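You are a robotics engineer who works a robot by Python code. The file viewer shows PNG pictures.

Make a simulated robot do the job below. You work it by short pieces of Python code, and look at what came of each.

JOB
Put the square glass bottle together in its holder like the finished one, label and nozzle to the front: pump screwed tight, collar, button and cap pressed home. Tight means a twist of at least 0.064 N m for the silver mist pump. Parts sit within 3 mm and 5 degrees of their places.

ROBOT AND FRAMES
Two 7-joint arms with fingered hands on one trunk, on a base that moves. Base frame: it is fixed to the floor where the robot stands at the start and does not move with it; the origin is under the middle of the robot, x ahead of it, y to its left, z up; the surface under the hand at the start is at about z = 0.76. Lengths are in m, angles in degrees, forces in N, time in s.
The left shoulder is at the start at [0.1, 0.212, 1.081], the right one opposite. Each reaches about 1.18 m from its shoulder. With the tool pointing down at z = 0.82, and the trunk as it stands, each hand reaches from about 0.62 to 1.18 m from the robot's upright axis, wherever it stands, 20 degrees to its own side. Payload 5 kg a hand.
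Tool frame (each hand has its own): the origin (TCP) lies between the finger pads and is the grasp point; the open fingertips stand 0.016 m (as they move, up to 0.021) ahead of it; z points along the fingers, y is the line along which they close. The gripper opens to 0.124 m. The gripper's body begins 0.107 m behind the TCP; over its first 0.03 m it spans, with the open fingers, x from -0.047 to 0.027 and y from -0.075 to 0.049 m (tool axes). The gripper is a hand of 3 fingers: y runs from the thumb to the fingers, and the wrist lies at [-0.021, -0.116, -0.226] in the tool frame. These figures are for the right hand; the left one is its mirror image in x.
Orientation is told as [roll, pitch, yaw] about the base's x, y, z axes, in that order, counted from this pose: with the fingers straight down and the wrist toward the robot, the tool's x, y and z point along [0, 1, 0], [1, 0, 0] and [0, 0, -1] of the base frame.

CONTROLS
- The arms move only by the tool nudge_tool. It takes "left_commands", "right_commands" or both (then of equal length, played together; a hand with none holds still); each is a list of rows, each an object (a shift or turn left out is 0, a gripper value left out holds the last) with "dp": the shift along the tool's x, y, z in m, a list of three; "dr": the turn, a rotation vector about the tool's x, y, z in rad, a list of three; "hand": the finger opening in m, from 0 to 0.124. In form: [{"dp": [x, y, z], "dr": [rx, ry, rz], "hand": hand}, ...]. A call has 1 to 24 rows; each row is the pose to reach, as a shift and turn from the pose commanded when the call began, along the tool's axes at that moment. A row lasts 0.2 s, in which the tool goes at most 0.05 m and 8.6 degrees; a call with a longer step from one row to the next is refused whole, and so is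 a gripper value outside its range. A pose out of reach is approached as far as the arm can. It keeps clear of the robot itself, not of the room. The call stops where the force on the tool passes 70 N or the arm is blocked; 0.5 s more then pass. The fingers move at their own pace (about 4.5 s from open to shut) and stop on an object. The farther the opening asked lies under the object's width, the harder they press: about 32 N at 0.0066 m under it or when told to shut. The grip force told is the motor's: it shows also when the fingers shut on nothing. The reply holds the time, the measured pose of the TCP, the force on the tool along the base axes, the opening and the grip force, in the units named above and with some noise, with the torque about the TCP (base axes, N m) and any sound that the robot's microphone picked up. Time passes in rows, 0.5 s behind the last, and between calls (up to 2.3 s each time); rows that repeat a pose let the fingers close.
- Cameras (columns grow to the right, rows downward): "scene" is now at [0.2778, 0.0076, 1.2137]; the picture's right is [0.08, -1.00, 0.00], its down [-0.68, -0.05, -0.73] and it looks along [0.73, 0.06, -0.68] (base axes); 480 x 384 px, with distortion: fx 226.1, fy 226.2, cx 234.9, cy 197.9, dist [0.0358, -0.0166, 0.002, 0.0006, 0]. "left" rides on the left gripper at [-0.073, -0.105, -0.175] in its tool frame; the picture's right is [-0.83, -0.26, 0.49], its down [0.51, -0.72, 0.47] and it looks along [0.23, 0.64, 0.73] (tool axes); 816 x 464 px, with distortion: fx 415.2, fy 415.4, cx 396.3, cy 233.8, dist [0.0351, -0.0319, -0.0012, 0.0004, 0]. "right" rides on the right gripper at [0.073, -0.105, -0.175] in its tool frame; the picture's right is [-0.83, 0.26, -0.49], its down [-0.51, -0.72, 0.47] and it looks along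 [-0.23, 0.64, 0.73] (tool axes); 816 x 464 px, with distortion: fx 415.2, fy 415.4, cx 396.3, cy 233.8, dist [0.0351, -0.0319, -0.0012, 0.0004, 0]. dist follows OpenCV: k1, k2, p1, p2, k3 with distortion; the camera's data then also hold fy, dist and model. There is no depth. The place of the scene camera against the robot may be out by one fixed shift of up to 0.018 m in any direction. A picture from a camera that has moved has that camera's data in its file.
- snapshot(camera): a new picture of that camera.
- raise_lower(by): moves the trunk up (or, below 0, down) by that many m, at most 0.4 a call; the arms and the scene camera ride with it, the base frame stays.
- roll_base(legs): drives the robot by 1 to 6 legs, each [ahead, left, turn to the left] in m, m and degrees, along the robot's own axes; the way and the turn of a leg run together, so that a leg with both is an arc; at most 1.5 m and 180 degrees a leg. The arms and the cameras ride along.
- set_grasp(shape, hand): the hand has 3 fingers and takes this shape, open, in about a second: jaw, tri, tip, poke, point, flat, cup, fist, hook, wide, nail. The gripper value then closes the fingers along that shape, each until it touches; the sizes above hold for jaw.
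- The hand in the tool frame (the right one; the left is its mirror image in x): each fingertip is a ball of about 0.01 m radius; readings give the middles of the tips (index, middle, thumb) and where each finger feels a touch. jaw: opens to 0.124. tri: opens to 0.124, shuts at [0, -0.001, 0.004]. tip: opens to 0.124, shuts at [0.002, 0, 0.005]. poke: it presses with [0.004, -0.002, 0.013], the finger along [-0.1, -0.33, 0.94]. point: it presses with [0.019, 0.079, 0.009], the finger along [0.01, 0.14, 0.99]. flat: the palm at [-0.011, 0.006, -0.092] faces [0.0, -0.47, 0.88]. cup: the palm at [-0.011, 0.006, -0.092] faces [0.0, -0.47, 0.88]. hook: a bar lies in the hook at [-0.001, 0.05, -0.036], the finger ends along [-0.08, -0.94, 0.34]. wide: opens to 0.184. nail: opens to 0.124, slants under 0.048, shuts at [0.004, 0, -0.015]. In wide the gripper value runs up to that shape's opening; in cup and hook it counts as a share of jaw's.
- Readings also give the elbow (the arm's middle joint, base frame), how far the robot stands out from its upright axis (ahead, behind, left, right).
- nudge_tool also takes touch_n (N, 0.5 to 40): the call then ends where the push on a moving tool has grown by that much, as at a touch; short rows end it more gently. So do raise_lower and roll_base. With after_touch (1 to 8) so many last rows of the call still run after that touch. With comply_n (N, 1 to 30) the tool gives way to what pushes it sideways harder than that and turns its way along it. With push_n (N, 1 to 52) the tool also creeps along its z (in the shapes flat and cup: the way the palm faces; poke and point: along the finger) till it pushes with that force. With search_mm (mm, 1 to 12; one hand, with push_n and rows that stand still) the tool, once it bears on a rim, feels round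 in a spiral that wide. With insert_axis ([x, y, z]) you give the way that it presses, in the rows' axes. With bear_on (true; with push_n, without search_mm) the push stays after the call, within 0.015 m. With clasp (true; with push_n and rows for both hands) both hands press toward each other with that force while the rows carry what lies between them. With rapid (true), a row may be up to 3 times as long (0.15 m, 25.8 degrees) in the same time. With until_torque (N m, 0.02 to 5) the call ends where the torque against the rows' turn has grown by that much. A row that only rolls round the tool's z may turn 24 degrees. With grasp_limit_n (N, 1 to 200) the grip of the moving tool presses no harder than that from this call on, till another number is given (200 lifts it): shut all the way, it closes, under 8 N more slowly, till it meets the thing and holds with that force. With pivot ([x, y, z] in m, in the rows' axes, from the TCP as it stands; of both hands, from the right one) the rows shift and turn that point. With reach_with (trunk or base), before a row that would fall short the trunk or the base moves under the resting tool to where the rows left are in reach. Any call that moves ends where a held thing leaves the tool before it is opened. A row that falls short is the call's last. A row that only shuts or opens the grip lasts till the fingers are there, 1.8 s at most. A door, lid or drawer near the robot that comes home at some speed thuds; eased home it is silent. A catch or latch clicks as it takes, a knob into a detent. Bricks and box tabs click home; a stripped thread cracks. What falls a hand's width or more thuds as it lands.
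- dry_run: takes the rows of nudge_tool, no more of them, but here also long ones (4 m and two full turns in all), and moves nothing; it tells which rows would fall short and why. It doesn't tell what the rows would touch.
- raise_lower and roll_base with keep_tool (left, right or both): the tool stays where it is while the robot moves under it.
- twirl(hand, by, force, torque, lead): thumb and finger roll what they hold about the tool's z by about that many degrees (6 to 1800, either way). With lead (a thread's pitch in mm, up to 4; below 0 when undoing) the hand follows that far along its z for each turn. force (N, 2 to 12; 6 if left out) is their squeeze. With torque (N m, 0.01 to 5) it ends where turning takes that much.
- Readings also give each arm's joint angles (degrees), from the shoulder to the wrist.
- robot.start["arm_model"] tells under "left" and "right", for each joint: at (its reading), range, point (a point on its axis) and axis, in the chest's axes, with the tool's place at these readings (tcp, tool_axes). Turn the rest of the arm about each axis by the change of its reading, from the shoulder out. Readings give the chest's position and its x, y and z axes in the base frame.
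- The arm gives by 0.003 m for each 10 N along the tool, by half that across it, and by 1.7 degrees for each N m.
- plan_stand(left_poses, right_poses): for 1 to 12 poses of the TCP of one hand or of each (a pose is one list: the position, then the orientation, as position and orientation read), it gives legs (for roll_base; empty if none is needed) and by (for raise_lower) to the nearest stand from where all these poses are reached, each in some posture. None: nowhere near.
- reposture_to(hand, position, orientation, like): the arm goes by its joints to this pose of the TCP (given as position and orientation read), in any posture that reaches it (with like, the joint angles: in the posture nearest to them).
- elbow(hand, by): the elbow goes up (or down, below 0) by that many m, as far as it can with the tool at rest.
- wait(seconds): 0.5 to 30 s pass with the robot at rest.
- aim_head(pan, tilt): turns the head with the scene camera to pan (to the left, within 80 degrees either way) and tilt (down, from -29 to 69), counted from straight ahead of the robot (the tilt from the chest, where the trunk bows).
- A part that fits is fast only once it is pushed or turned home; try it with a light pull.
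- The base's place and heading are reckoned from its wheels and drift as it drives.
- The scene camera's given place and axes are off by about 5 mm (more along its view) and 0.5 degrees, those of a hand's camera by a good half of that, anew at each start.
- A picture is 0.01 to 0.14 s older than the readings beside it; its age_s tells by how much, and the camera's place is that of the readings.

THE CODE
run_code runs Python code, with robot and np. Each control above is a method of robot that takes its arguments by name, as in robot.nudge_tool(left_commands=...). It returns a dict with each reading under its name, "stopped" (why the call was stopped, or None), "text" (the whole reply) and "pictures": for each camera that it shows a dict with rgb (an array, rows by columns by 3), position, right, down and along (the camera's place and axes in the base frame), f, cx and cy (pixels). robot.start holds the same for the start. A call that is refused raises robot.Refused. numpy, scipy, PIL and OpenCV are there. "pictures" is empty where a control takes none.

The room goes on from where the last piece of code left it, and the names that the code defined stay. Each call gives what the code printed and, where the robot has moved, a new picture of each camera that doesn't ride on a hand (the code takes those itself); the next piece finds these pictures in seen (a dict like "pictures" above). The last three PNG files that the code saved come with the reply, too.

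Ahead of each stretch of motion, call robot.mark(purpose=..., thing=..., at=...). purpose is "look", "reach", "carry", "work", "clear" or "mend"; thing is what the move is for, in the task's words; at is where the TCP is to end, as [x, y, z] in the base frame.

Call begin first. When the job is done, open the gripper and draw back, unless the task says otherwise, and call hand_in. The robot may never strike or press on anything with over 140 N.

Request:
begin()

```text
The code runs in /workdir/runs/start0.
t: 0.0
left_position: [0.6928, 0.2292, 1.0135]
left_orientation: [-0.1, 0.0, 0.0]
left_force: [-0.5, 0.0, -0.3]
left_moment: [0.01, 0.0, 0.0]
left_width: 0.1238
left_grip_force: 0.0
left_shape: jaw
left_fingertips: [[-0.0093, 0.0706, 0.0037], [0.0161, 0.0715, 0.005], [-0.0005, -0.0723, 0.0021]]
left_joint angles: [95.4, 41.9, -26.3, 122.8, 52.8, -115.2, 44.9]
left_elbow: [0.4324, 0.5196, 0.9184]
right_position: [0.7264, -0.289, 1.0365]
right_orientation: [0.0, 0.0, 0.0]
right_force: [-0.3, 0.5, -0.6]
right_moment: [0.0, 0.01, 0.02]
right_width: 0.1234
right_grip_force: 0.0
right_shape: jaw
right_fingertips: [[0.0088, 0.0712, 0.0035], [-0.016, 0.0723, 0.0049], [0.0, -0.0725, 0.0025]]
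right_joint angles: [106.6, 55.7, -40.1, 115.8, -116.4, 100.5, -135.8]
right_elbow: [0.3813, -0.5937, 1.0086]
trunk travel left (down, up): [-0.269, 0.294]
robot x, y, heading: [-0.0032, 0.001, 0.3]
stands out: [0.822, 0.298, 0.614, 0.69]
chest position: [0.0836, 0.0004, 1.0912]
chest axes: [[0.8045, 0.0, -0.5939], [0.0, 1.0, 0.0], [0.5939, 0.0, 0.8045]]
head pan, tilt: [4.4, 42.9]
at 0 s; pictures: scene
```

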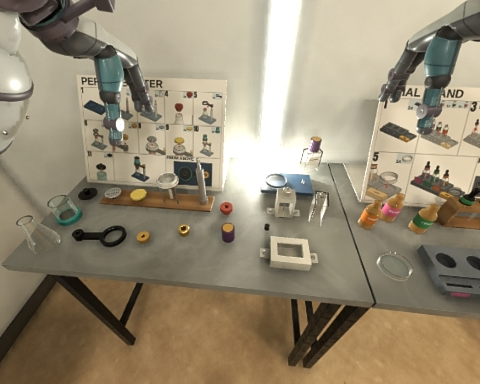

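```python
from PIL import Image
import cv2
print(robot.start.keys())
def save(p,name,scale=1,crop=None):
    im=Image.fromarray(np.asarray(p['rgb']).astype(np.uint8))
    if crop: im=im.crop(crop)
    if scale!=1: im=im.resize((int(im.width*scale),int(im.height*scale)),Image.LANCZOS)
    im.save(name)
S={}
for c in ['scene','left','right']:
    r=robot.snapshot(camera=c); p=r['pictures'][c]; S[c]=p
    print(c,{k:v for k,v in p.items() if k!='rgb'})
save(S['scene'],'s.png',3)
save(S['left'],'l.png',1.5); save(S['right'],'r.png',1.5)
print(robot.start['arm_model'])
```

```text
dict_keys(['stopped', 'text', 't', 'left_position', 'left_orientation', 'left_force', 'left_moment', 'left_width', 'left_grip_force', 'left_shape', 'left_fingertips', 'left_joint angles', 'left_elbow', 'right_position', 'right_orientation', 'right_force', 'right_moment', 'right_width', 'right_grip_force', 'right_shape', 'right_fingertips', 'right_joint angles', 'right_elbow', 'trunk travel left (down, up)', 'robot x, y, heading', 'stands out', 'chest position', 'chest axes', 'head pan, tilt', 'pictures', 'arm_model'])
scene {'position': array([0.2778, 0.0076, 1.2137]), 'right': array([ 0.0771, -0.997 ,  0.    ]), 'down': array([-0.6792, -0.0525, -0.7321]), 'along': array([ 0.7299,  0.0564, -0.6812]), 'f': 226.1, 'cx': 234.9, 'cy': 197.9, 'fy': 226.2, 'dist': array([ 0.0358, -0.0166,  0.002 ,  0.0006,  0.    ]), 'model': 'radial', 'age_s': 0.03}
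left {'position': array([0.5896, 0.157 , 1.1888]), 'right': array([-0.2626, -0.83  , -0.492 ]), 'down': array([-0.7225,  0.5071, -0.47  ]), 'along': array([ 0.6395,  0.232 , -0.7328]), 'f': 415.2, 'cx': 396.3, 'cy': 233.8, 'fy': 415.4, 'dist': array([ 0.0351, -0.0319, -0.0012,  0.0004,  0.    ]), 'model': 'radial', 'age_s': 0.052}
right {'position': array([ 0.6215, -0.2176,  1.2117]), 'right': array([ 0.2627, -0.8303,  0.4917]), 'down': array([-0.7212, -0.5074, -0.4716]), 'along': array([ 0.641 , -0.2307, -0.732 ]), 'f': 415.2, 'cx': 396.3, 'cy': 233.8, 'fy': 415.4, 'dist': array([ 0.0351, -0.0319, -0.0012,  0.0004,  0.    ]), 'model': 'radial', 'age_s': 0.029}
{'left': {'at': [95.38, 41.87, -26.31, 122.81, 52.77, -115.17, 44.91], 'range': [[-66.0, 170.0], [-23.0, 147.0], [-147.0, 147.0], [2.0, 144.0], [-164.0, 164.0], [-115.0, 115.0], [-172.0, 172.0]], 'point': [[0.02, 0.1279, 0.0], [0.02, 0.2117, 0.0], [0.1264, 0.3075, 0.01], [0.3822, 0.5192, 0.0664], [0.3769, 0.4426, 0.1904], [0.3094, 0.2507, 0.4113], [0.3621, 0.2507, 0.3956]], 'axis': [[0.0, -1.0, 0.0], [-0.0938, 0.0, 0.9956], [-0.7413, -0.6675, -0.0698], [0.6373, -0.6675, -0.3851], [0.2248, 0.6391, -0.7356], [-0.2013, -0.7081, -0.6768], [-0.9585, 0.0, 0.2851]], 'slides': [False, False, False, False, False, False, False], 'tcp': [0.5365, 0.2294, 0.2986], 'tool_axes': [[0.0, 1.0, 0.0], [0.8046, 0.0, 0.5939], [0.5939, 0.0, -0.8046]]}, 'right': {'at': [106.59, 55.67, -40.08, 115.82, -116.36, 100.46, -135.75], 'range': [[-66.0, 170.0], [-23.0, 147.0], [-147.0, 147.0], [2.0, 144.0], [-164.0, 164.0], [-115.0, 115.0], [-172.0, 172.0]], 'point': [[0.02, -0.128, 0.0], [0.02, -0.2117, 0.0], [0.0976, -0.3303, 0.0231], [0.289, -0.5938, 0.1088], [0.3148, -0.5178, 0.2305], [0.3228, -0.3116, 0.4488], [0.3755, -0.3116, 0.4331]], 'axis':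 [[0.0, -1.0, 0.0], [0.2855, 0.0, -0.9584], [0.5405, -0.8258, 0.161], [-0.7894, -0.4315, 0.4366], [0.0266, 0.6865, 0.7266], [-0.199, 0.716, -0.6691], [0.9585, 0.0, -0.285]], 'slides': [False, False, False, False, False, False, False], 'tcp': [0.5499, -0.2903, 0.3361], 'tool_axes': [[-0.0002, 1.0, -0.0005], [0.8045, 0.0004, 0.594], [0.594, -0.0003, -0.8045]]}}
at 0 s; pictures: s.png, l.png, r.png
```

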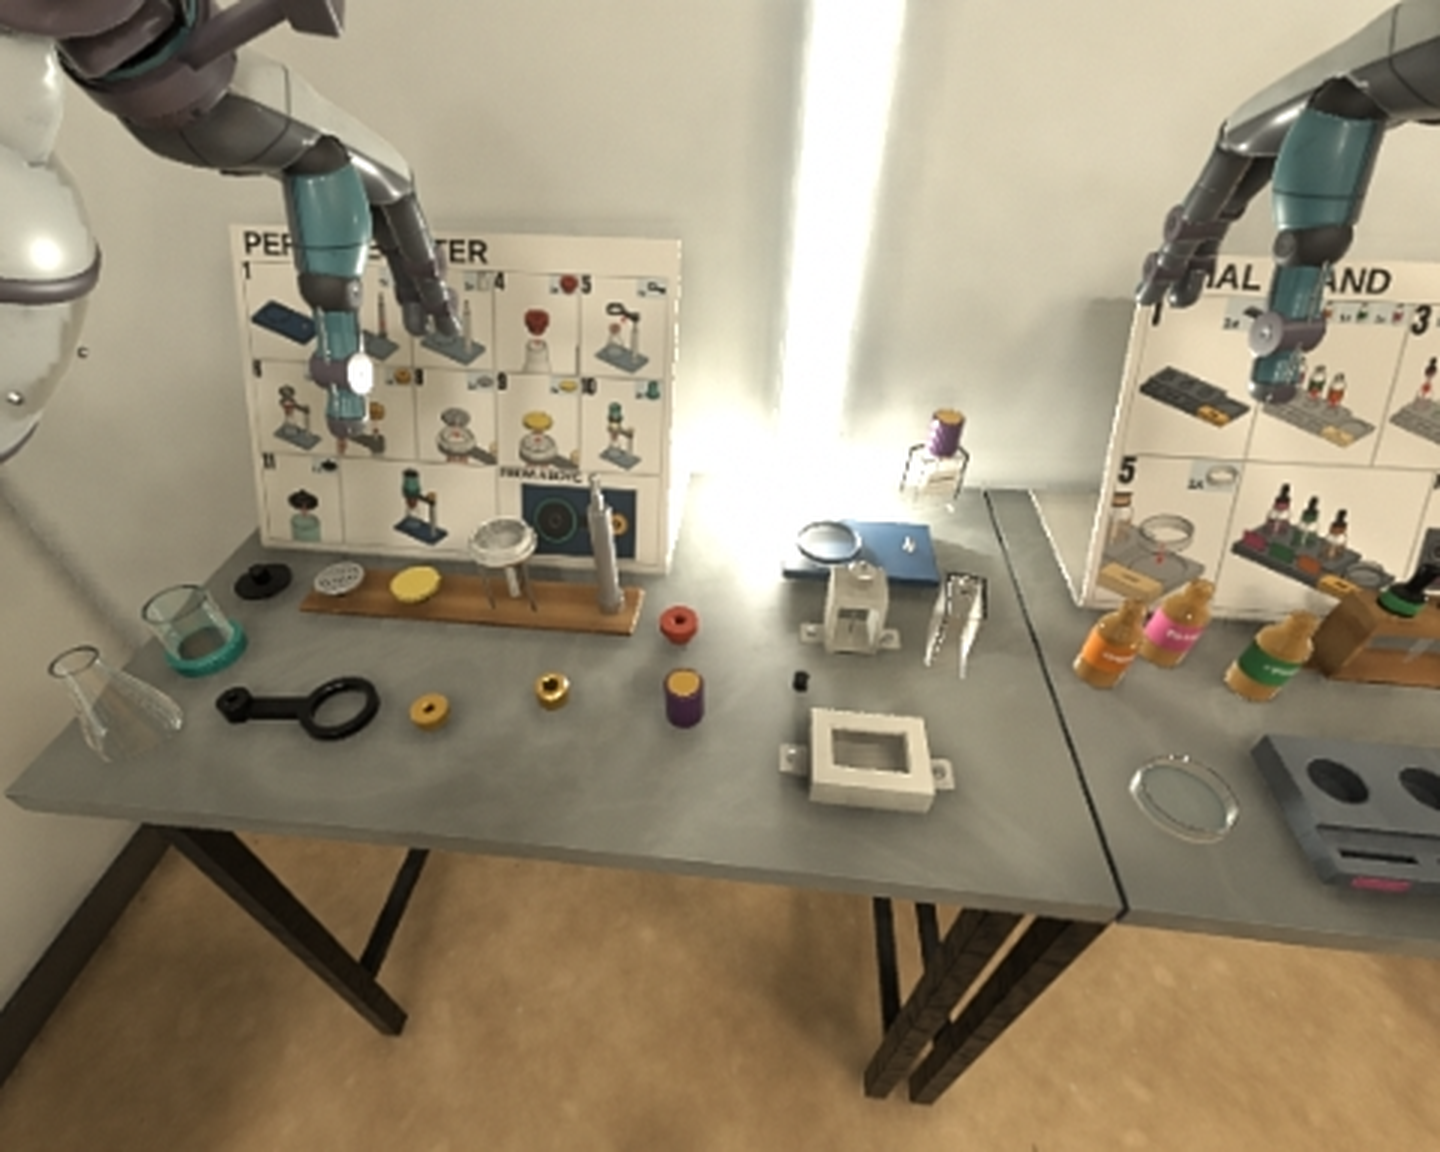

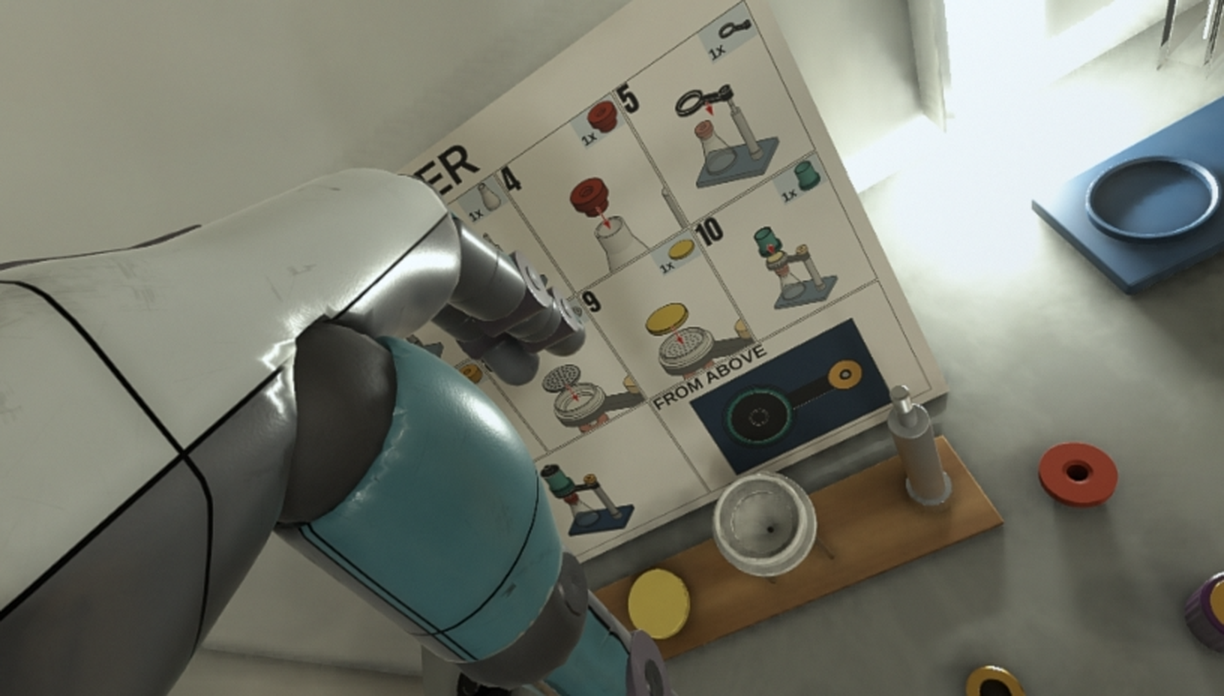

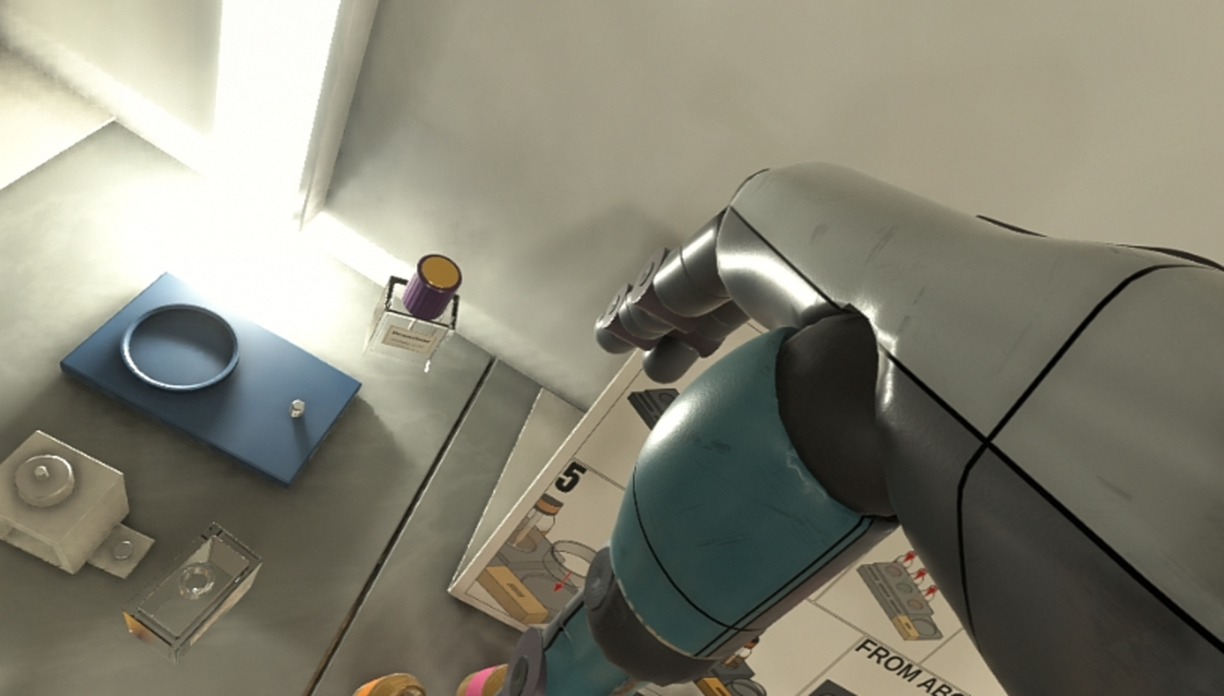

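```python
save(S['scene'],'a.png',8,(160,120,350,290))
save(S['right'],'b.png',5,(0,260,220,464))
save(S['right'],'c.png',8,(220,150,340,270))
```

```text
at 0 s; pictures: a.png, b.png, c.png
```

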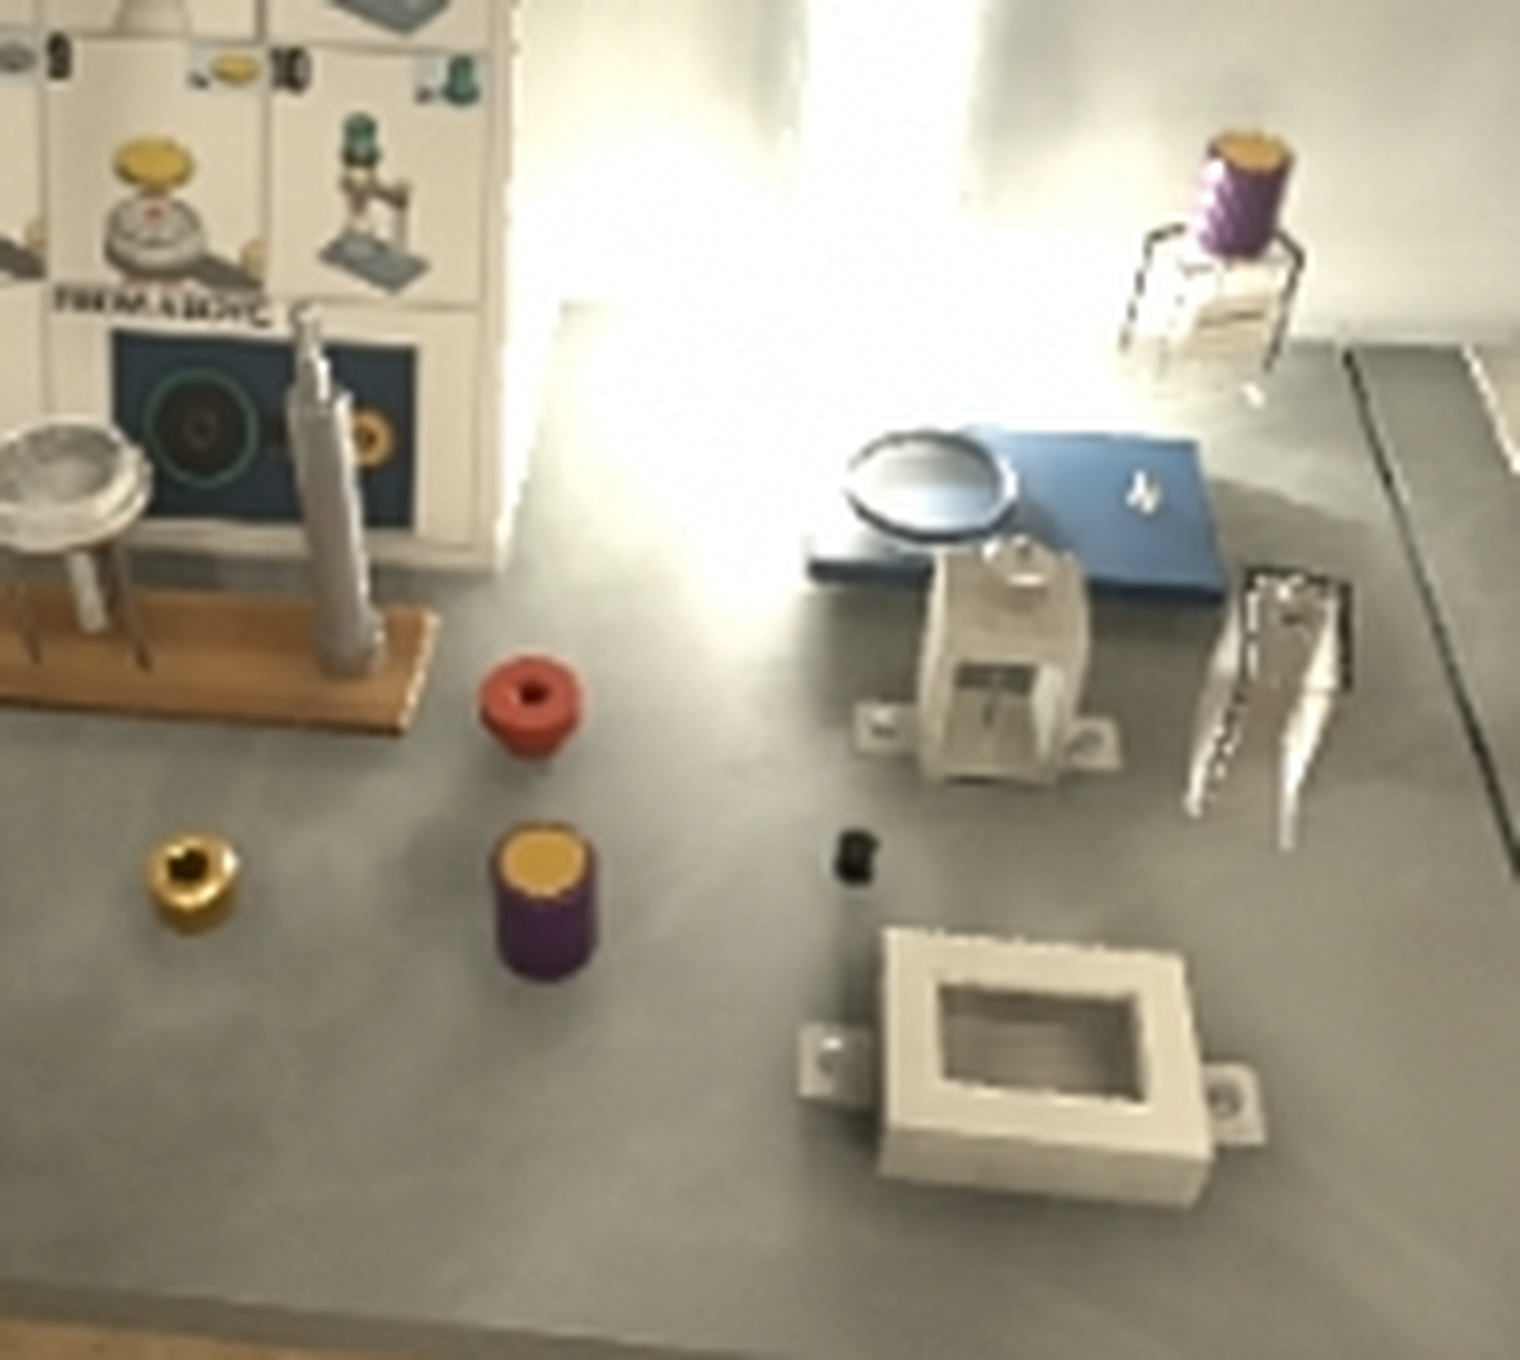

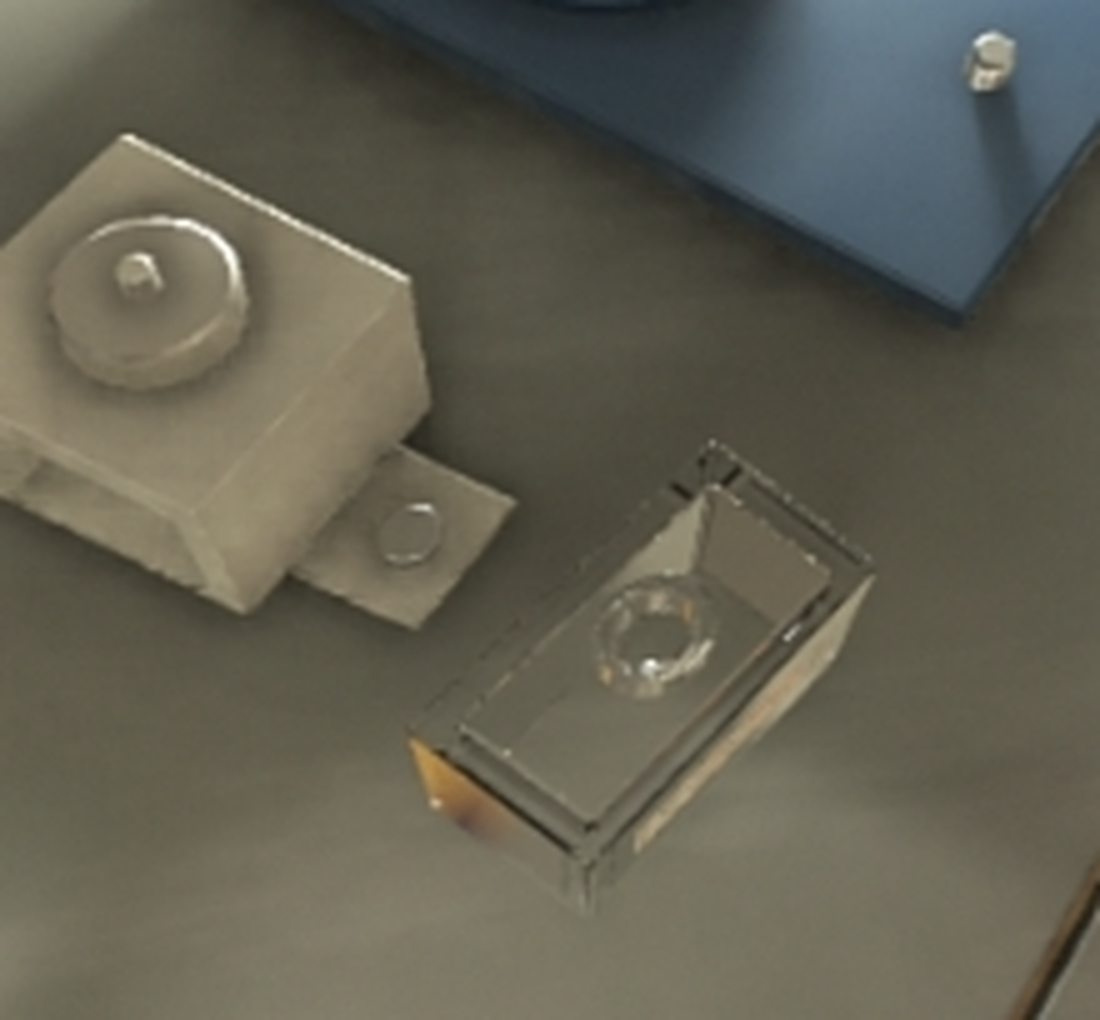

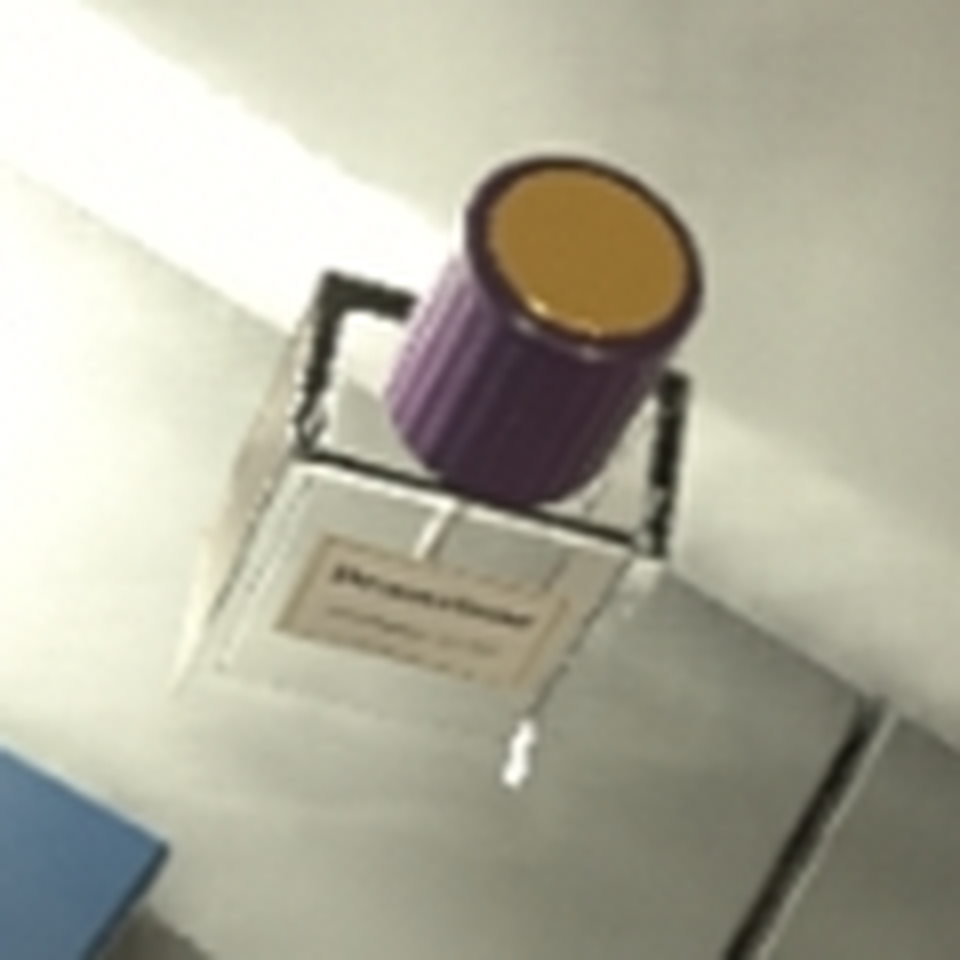

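```python
from scipy.spatial.transform import Rotation as Rot
from scipy.optimize import least_squares
np.set_printoptions(precision=4,suppress=True,linewidth=150)
def Kd(p): return np.array([[p['f'],0,p['cx']],[0,p.get('fy',p['f']),p['cy']],[0,0,1.]]),np.array(p['dist'],float)
def camR(p): return np.array([p['right'],p['down'],p['along']],float).T
def ray(p,u,v):
    K,d=Kd(p)
    x=cv2.undistortPoints(np.array([[[u,v]]],float),K,d)[0,0]
    r=camR(p)@np.array([x[0],x[1],1]); return np.array(p['position'],float),r/np.linalg.norm(r)
def onz(p,u,v,z):
    o,r=ray(p,u,v); return o+r*(z-o[2])/r[2]
def proj(p,X):
    K,d=Kd(p); X=np.atleast_2d(np.array(X,float))
    c=(X-np.array(p['position']))@np.linalg.inv(camR(p)).T
    return cv2.projectPoints(c,np.zeros(3),np.zeros(3),K,d)[0][:,0]
def tri(obs):
    A=np.zeros((3,3));b=np.zeros(3)
    for p,u,v in obs:
        o,r=ray(p,u,v);M=np.eye(3)-np.outer(r,r);A+=M;b+=M@o
    X=np.linalg.solve(A,b)
    return X,[np.round(proj(p,X)[0]-[u,v],1) for p,u,v in obs]
def px(crop,scale,x,y): return crop[0]+(x+.5)/scale-.5,crop[1]+(y+.5)/scale-.5
sc=lambda x,y:(S['scene'],)+px((160,120),8,x,y)
rb=lambda x,y:(S['right'],)+px((0,260),5,x,y)
rc=lambda x,y:(S['right'],)+px((220,150),8,x,y)
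lf=lambda x,y:(S['left'],)+px((0,0),1.5,x,y)
rf=lambda x,y:(S['right'],)+px((0,0),1.5,x,y)
print('fin cap top',tri([sc(1252,152),rc(585,252)]))
print('blue stud',tri([sc(1146,480),rb(993,48)]))
print('pump stem',tri([sc(1018,543),rb(137,267)]))
print('stand screw',tri([sc(1088,742),rb(410,533)]))
print('neck',tri([sc(1295,590),rb(652,628)]))
print('red top',tri([sc(532,692),lf(1077,472)]))
print('blue corner',tri([sc(808,560),lf(1128,288),rf(61,364)]))
print('blue corner',tri([lf(1128,288),rf(61,364)]))
print('blue corner2',tri([lf(1031,201),rf(168,271)]))
for n,(x,y),z in [('cap top',(543,858),.80),('collar',(192,866),.778),('button',(858,845),.772),('holder c',(1040,1040),.785),
  ('h1',(884,930),.785),('h2',(1183,957),.785),('h3',(1212,1160),.785),('h4',(885,1128),.785),('h3b',(1195,1205),.76),('h4b',(880,1173),.76)]:
    print(n,onz(*sc(x,y),z))
for xy in [(712,440),(877,567),(585,862),(408,735)]: print(onz(*rb(*xy),.835))
```

```text
fin cap top (array([ 0.91  , -0.1936,  0.8765]), [array([2.3, 1.9]), array([-3.2, -8.2])])
blue stud (array([ 0.817 , -0.1598,  0.7925]), [array([2.6, 1.8]), array([-4.1, -8.2])])
pump stem (array([ 0.7039, -0.0932,  0.8529]), [array([2.9, 2.3]), array([ -6.3, -11.6])])
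stand screw (array([ 0.7015, -0.1284,  0.7718]), [array([2.7, 1.8]), array([-4.7, -8.6])])
neck (array([ 0.6898, -0.175 ,  0.8525]), [array([4.1, 2.2]), array([ -7.2, -12.7])])
red top (array([0.6842, 0.0604, 0.8053]), [array([ 0.5, -0.3]), array([-1. ,  1.6])])
blue corner (array([ 0.7737, -0.0362,  0.7805]), [array([2.6, 2.3]), array([-3. , -2.5]), array([-7.5, -7.4])])
blue corner (array([ 0.7746, -0.0409,  0.7705]), [array([0.2, 0.2]), array([ 0.1, -0.2])])
blue corner2 (array([ 0.863 , -0.044 ,  0.7717]), [array([-0.4, -0.4]), array([-0.3,  0.5])])
cap top [0.6199 0.0517 0.8   ]
collar [0.6268 0.1618 0.778 ]
button [ 0.6562 -0.0443  0.772 ]
holder c [ 0.5784 -0.0912  0.785 ]
h1 [ 0.6131 -0.0495  0.785 ]
h2 [ 0.6104 -0.1352  0.785 ]
h3 [ 0.5448 -0.1323  0.785 ]
h4 [ 0.5472 -0.0472  0.785 ]
h3b [ 0.5461 -0.1335  0.76  ]
h4b [ 0.5487 -0.0485  0.76  ]
[ 0.7141 -0.1735  0.835 ]
[ 0.7073 -0.2046  0.835 ]
[ 0.6576 -0.193   0.835 ]
[ 0.6634 -0.1638  0.835 ]
at 0 s; pictures: none, as the robot has not moved
```

```python
def snap(c,n=4):
    ps=[robot.snapshot(camera=c)['pictures'][c] for i in range(n)]
    p=dict(ps[-1]); p['rgb']=np.mean([np.asarray(q['rgb'],float) for q in ps],0)
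    for k in ['position','right','down','along']: p[k]=np.mean([q[k] for q in ps],0)
    return p
for c in ['scene','left','right']: S[c]=snap(c,8)
r=robot.snapshot(camera='scene'); print(r['text'])
save(S['scene'],'a.png',12,(245,165,345,280))
save(S['left'],'b.png',4,(560,60,816,464))
save(S['right'],'c.png',4,(0,150,300,464))
RP=[[0.685,-0.185,0.82,0,0,78],[0.58,-0.10,0.83,0,0,-2],[0.58,-0.10,0.88,0,0,-2],[0.70,-0.10,0.845,0,0,20],[0.58,-0.10,0.95,0,0,20],[0.655,-0.055,0.77,0,0,45]]
LP=[[0.627,0.155,0.77,0,0,-30],[0.62,0.045,0.785,0,0,-30],[0.58,-0.10,0.90,0,0,-45]]
print(robot.plan_stand(left_poses=LP,right_poses=RP))
```

```text
taken
{'stopped': None, 'text': 'legs: []\nby: 0.0', 'legs': [], 'by': 0.0, 'pictures': {}}
at 0 s; pictures: scene, a.png, b.png, c.png
```

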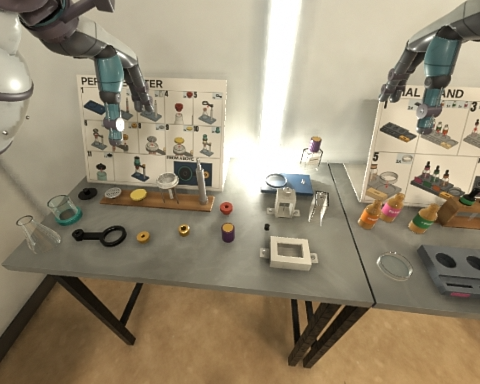

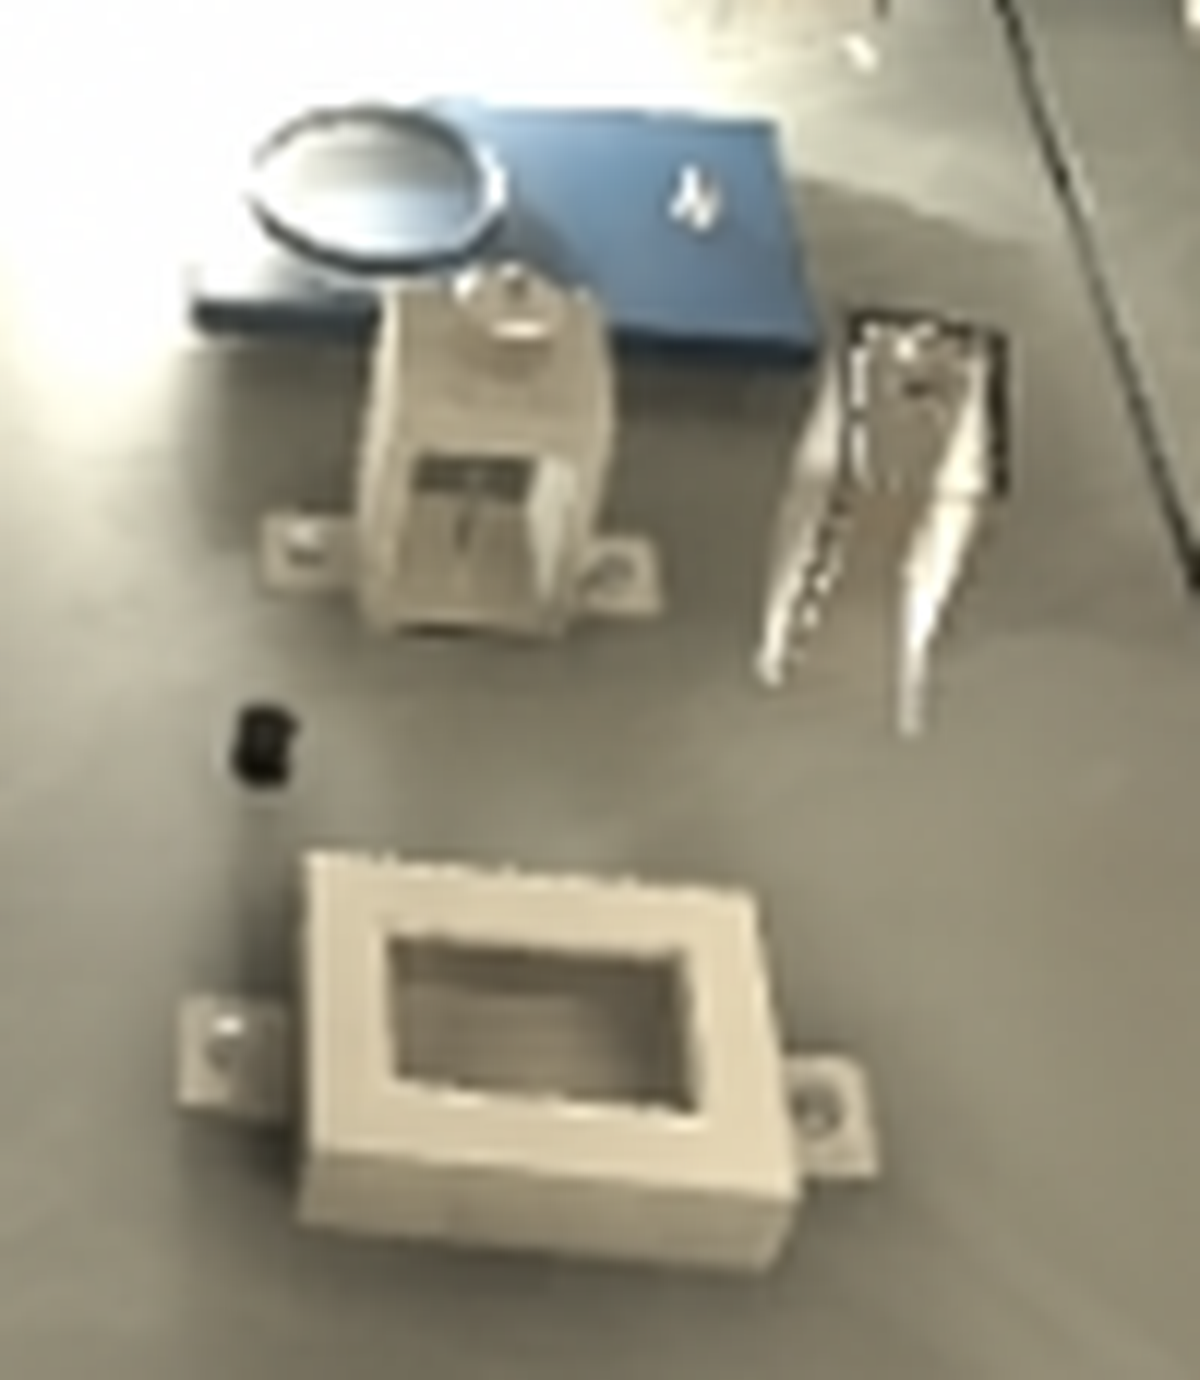

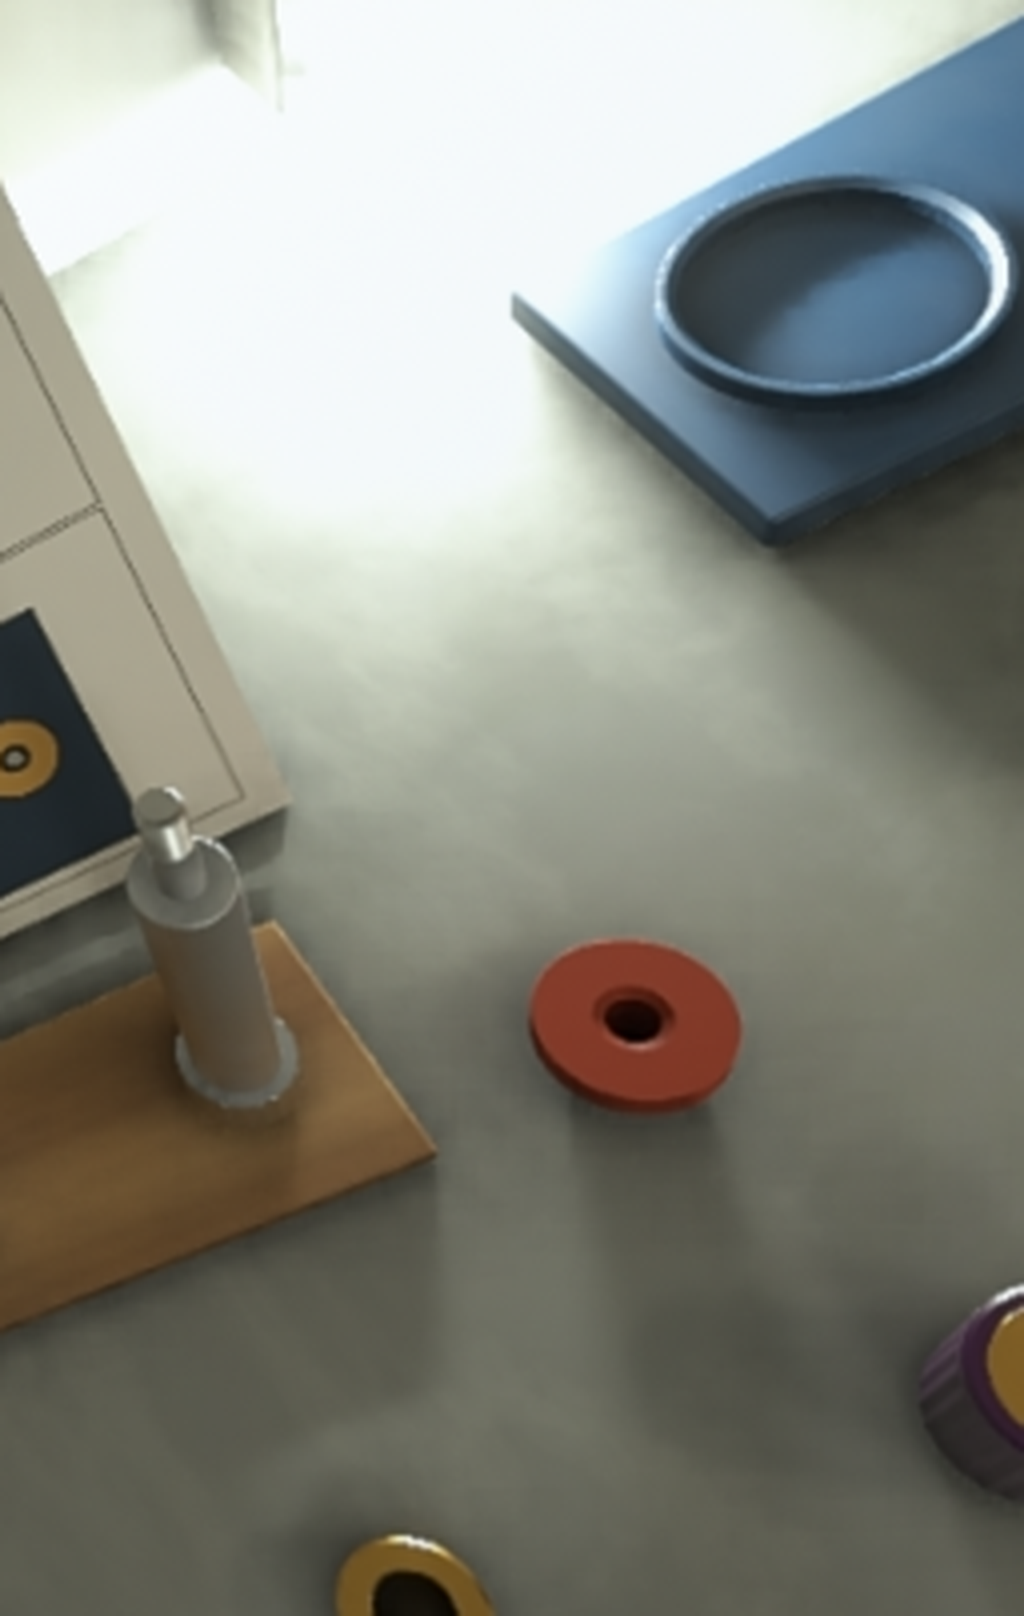

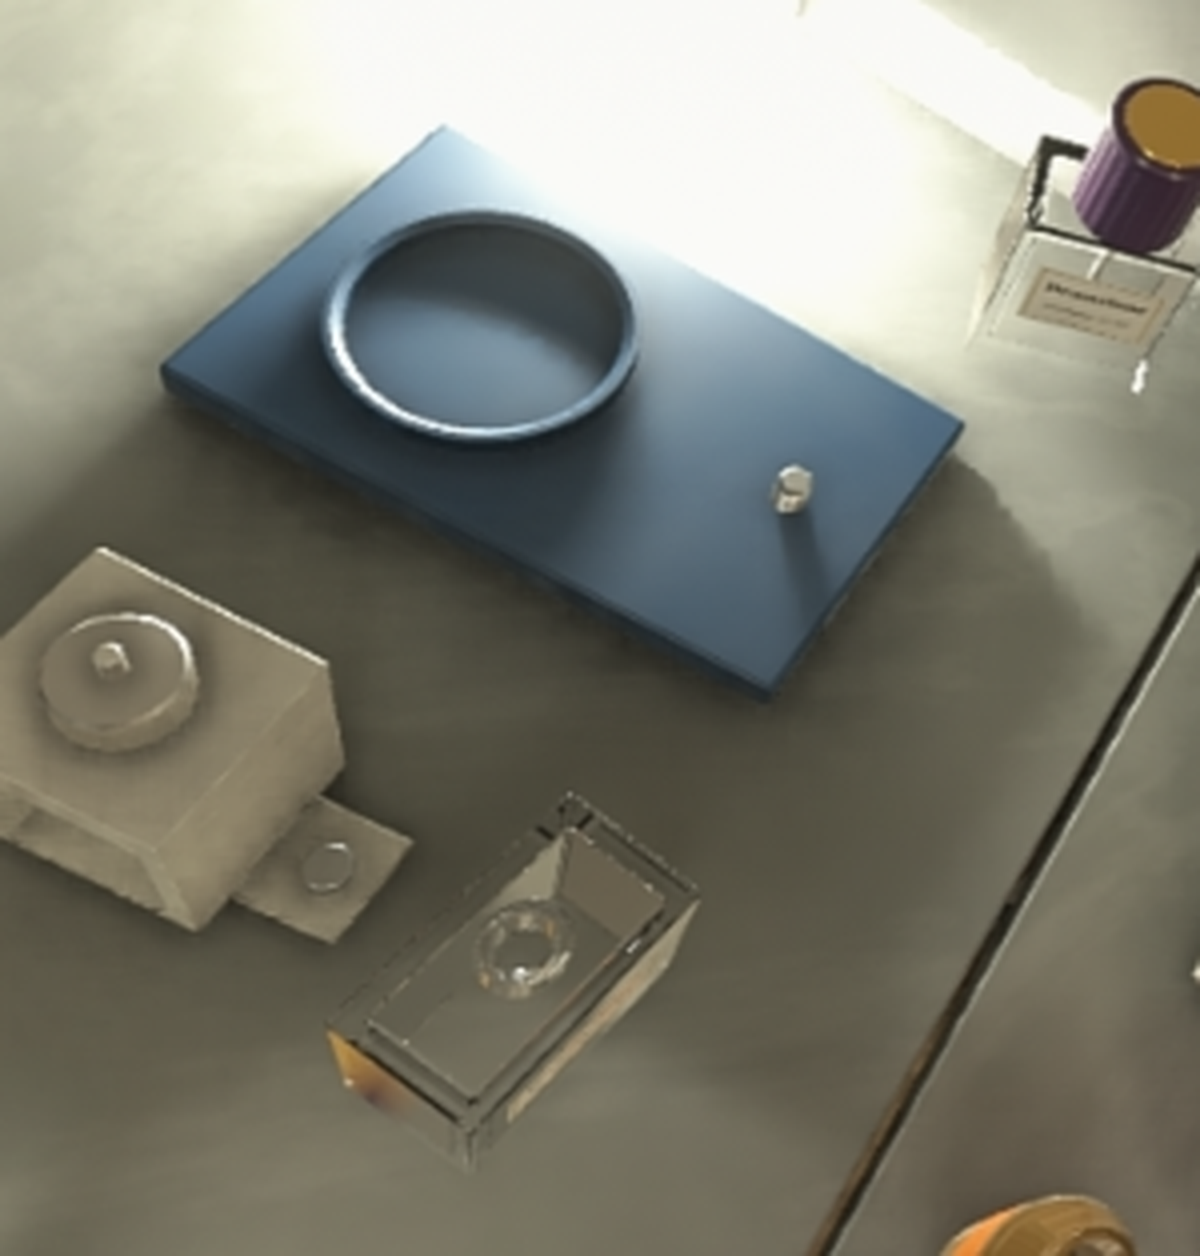

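```python
sa=lambda x,y:('scene',)+px((245,165),12,x,y)
s8=lambda x,y:('scene',)+px((160,120),8,x,y)
lb=lambda x,y:('left',)+px((560,60),4,x,y)
l1=lambda x,y:('left',)+px((0,0),1.5,x,y)
r4=lambda x,y:('right',)+px((0,150),4,x,y)
r8=lambda x,y:('right',)+px((220,150),8,x,y)
PT={'b1':[sa(190,298),lb(773,524),r4(159,366)],'b2':[lb(512,292),r4(443,123)],'b3':[sa(778,120),r4(966,424)],'b4':[sa(824,340),r4(772,692)],
'stud':[sa(700,180),r4(796,478)],'fincap':[s8(1252,152),r8(585,252)],'stem':[sa(515,275),r4(108,657)],'screw':[sa(612,572),r4(328,867)],
'tab1':[sa(656,538),r4(415,841)],'tab2':[sa(663,614),r4(334,944)],'bot1':[sa(846,308),r4(569,792)],'bot2':[sa(1008,330),r4(702,893)],
'red':[s8(532,692),lb(634,1017)],'wood1':[s8(441,612),lb(275,921)],'wood2':[s8(407,725),lb(438,1154)],'rod':[s8(303,315),lb(159,805)],
'post1':[s8(418,348),lb(33,607)],'post2':[s8(110,328),l1(688,399)],'ringc':[sa(375,186),lb(838,285),r4(480,325)]}
def adj(p,dt,dr):
    q=dict(p); R=Rot.from_rotvec(dr).as_matrix()
    q['position']=np.array(p['position'])+dt
    for k in ['right','down','along']: q[k]=R@np.array(p[k])
    return q
def cams(x): return {'scene':adj(S['scene'],x[:3],x[3:6]),'left':adj(S['left'],x[6:9],x[9:12]),'right':adj(S['right'],x[12:15],x[15:18])}
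def res(x):
    C=cams(x);o=[]
    for n,ob in PT.items():
        obs=[(C[c],u,v) for c,u,v in ob]; X,_=tri(obs)
        for p,u,v in obs: o+=list((proj(p,X)[0]-[u,v])/0.4)
    return np.r_[o,x[:3]/.012,x[3:6]/.007,x[6:9]/.002,x[9:12]/.004,x[12:15]/.002,x[15:18]/.004]
f=least_squares(res,np.zeros(18),x_scale=.01); print(f.x.reshape(-1,3),f.cost)
C0=cams(f.x); X0=f.x.copy()
for n,ob in PT.items(): print(n,tri([(C0[c],u,v) for c,u,v in ob]))
def z0(o,z): return onz(C0[o[0]],o[1],o[2],z)
for n,o,z in [('cap top',s8(543,858),.80),('collar',s8(192,866),.778),('button',sa(268,728),.772),
  ('p1',sa(385,932),.785),('p2',sa(692,952),.785),('p3',sa(703,1113),.785),('p4',sa(392,1083),.785),
  ('h1',sa(305,852),.785),('h2',sa(755,893),.785),('h3',sa(800,1198),.785),('h4',sa(308,1145),.785),('h3b',sa(775,1272),.76),('h4b',sa(300,1220),.76)]:
    print(n,z0(o,z))
R0=np.array([[0,1,0],[1,0,0],[0,0,-1.]]).T
def Rof(rpy): return Rot.from_euler('xyz',rpy,degrees=True).as_matrix()@R0
def rpyof(R): return Rot.from_matrix(R@R0.T).as_euler('xyz',degrees=True)
CMD={h:(np.array(robot.start[h+'_position']),Rof([0,0,0])) for h in ['left','right']}
def row(h,p,R,hand=None,base=None):
    p0,Rc=base or CMD[h]
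    d={'dp':[float(v) for v in Rc.T@(np.array(p)-p0)],'dr':[float(v) for v in Rot.from_matrix(Rc.T@R).as_rotvec()]}
    if hand is not None: d['hand']=float(hand)
    return d
def dry(h,poses):
    r=robot.dry_run(**{h+'_commands':[row(h,q[:3],Rof(q[3:])) for q in poses]}); print(r['text']); return r
r=dry('right',[[0.685,-0.185,0.90,0,0,78],[0.685,-0.185,0.82,0,0,78],[0.685,-0.185,0.87,0,0,78],[0.58,-0.10,0.87,0,0,-2],[0.58,-0.10,0.82,0,0,-2],[0.58,-0.10,0.90,0,0,-2],[0.70,-0.10,0.845,0,0,40],[0.70,-0.10,0.95,0,0,40],[0.58,-0.10,0.95,0,0,40]])
print(r.keys())
r=dry('left',LP)
```

```text
[[-0.0077 -0.0123  0.0001]
 [ 0.007   0.0052 -0.0046]
 [ 0.     -0.0001 -0.0009]
 [-0.0038 -0.0014  0.0039]
 [ 0.0002  0.0004  0.0009]
 [ 0.0029 -0.0001 -0.003 ]] 13.379427128658598
b1 (array([ 0.774 , -0.0401,  0.7774]), [array([0.1, 0.1]), array([-0.1, -0.2]), array([-0.4, -0.3])])
b2 (array([ 0.8617, -0.0434,  0.7768]), [array([-0.1, -0.1]), array([-0. ,  0.1])])
b3 (array([ 0.8553, -0.193 ,  0.7778]), [array([-0.1, -0.1]), array([0.2, 0.4])])
b4 (array([ 0.7673, -0.1896,  0.7788]), [array([0., 0.]), array([-0. , -0.1])])
stud (array([ 0.8145, -0.1658,  0.7884]), [array([0.1, 0.1]), array([-0.2, -0.3])])
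fincap (array([ 0.9051, -0.2001,  0.8749]), [array([-0., -0.]), array([0. , 0.1])])
stem (array([ 0.6994, -0.0998,  0.8522]), [array([0., 0.]), array([-0. , -0.1])])
screw (array([ 0.6982, -0.1335,  0.7679]), [array([-0., -0.]), array([0. , 0.1])])
tab1 (array([ 0.7092, -0.1444,  0.7682]), [array([-0.1, -0. ]), array([0.1, 0.2])])
tab2 (array([ 0.6859, -0.1434,  0.7678]), [array([0.1, 0.1]), array([-0.2, -0.4])])
bot1 (array([ 0.7148, -0.1722,  0.8342]), [array([-0.1, -0. ]), array([0.1, 0.3])])
bot2 (array([ 0.7077, -0.2034,  0.8359]), [array([0., 0.]), array([-0., -0.])])
red (array([0.691 , 0.0526, 0.786 ]), [array([-0.,  0.]), array([ 0., -0.])])
wood1 (array([0.7469, 0.0925, 0.7679]), [array([-0.2,  0.1]), array([ 0.3, -0.5])])
wood2 (array([0.6864, 0.0955, 0.7717]), [array([-0.2,  0.1]), array([ 0.3, -0.5])])
rod (array([0.7171, 0.1188, 0.9143]), [array([ 0.1, -0.1]), array([-0.2,  0.3])])
post1 (array([0.8087, 0.1042, 0.8402]), [array([-0.1,  0. ]), array([ 0.1, -0.2])])
post2 (array([0.8138, 0.2175, 0.841 ]), [array([ 0.2, -0.1]), array([-0.4,  0.6])])
ringc (array([ 0.8145, -0.086 ,  0.7834]), [array([-0.1, -0.2]), array([0.1, 0.5]), array([0.4, 0.2])])
cap top [0.6092 0.0405 0.8   ]
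collar [0.6171 0.1507 0.778 ]
button [ 0.644  -0.0551  0.772 ]
p1 [ 0.5842 -0.0742  0.785 ]
p2 [ 0.5838 -0.1314  0.785 ]
p3 [ 0.5491 -0.1282  0.785 ]
p4 [ 0.5512 -0.0733  0.785 ]
h1 [ 0.6021 -0.0599  0.785 ]
h2 [ 0.5984 -0.1453  0.785 ]
h3 [ 0.5333 -0.1425  0.785 ]
h4 [ 0.5374 -0.0577  0.785 ]
h3b [ 0.5333 -0.1434  0.76  ]
h4b [ 0.5373 -0.0586  0.76  ]
right hand would fall short: row 1, 2, 3, 4 (row 1: joint 7 at its end (1 is at the shoulder); short by 0.079 m and 35.0 degrees; another posture of the arm reaches the last pose; with reach_with the robot looks for a place from which the rows are in reach)
right fingertips at the last pose, as now bent (base frame): [[0.628, -0.049, 0.946], [0.645, -0.067, 0.945], [0.524, -0.148, 0.948]]
dict_keys(['stopped', 'text', 'right hand would fall short', 'right fingertips at the last pose, as now bent (base frame)', 'pictures'])
every row is in reach
left fingertips at the last pose, as now bent (base frame): [[0.624, -0.156, 0.897], [0.642, -0.139, 0.896], [0.529, -0.049, 0.899]]
at 0 s; pictures: scene
```

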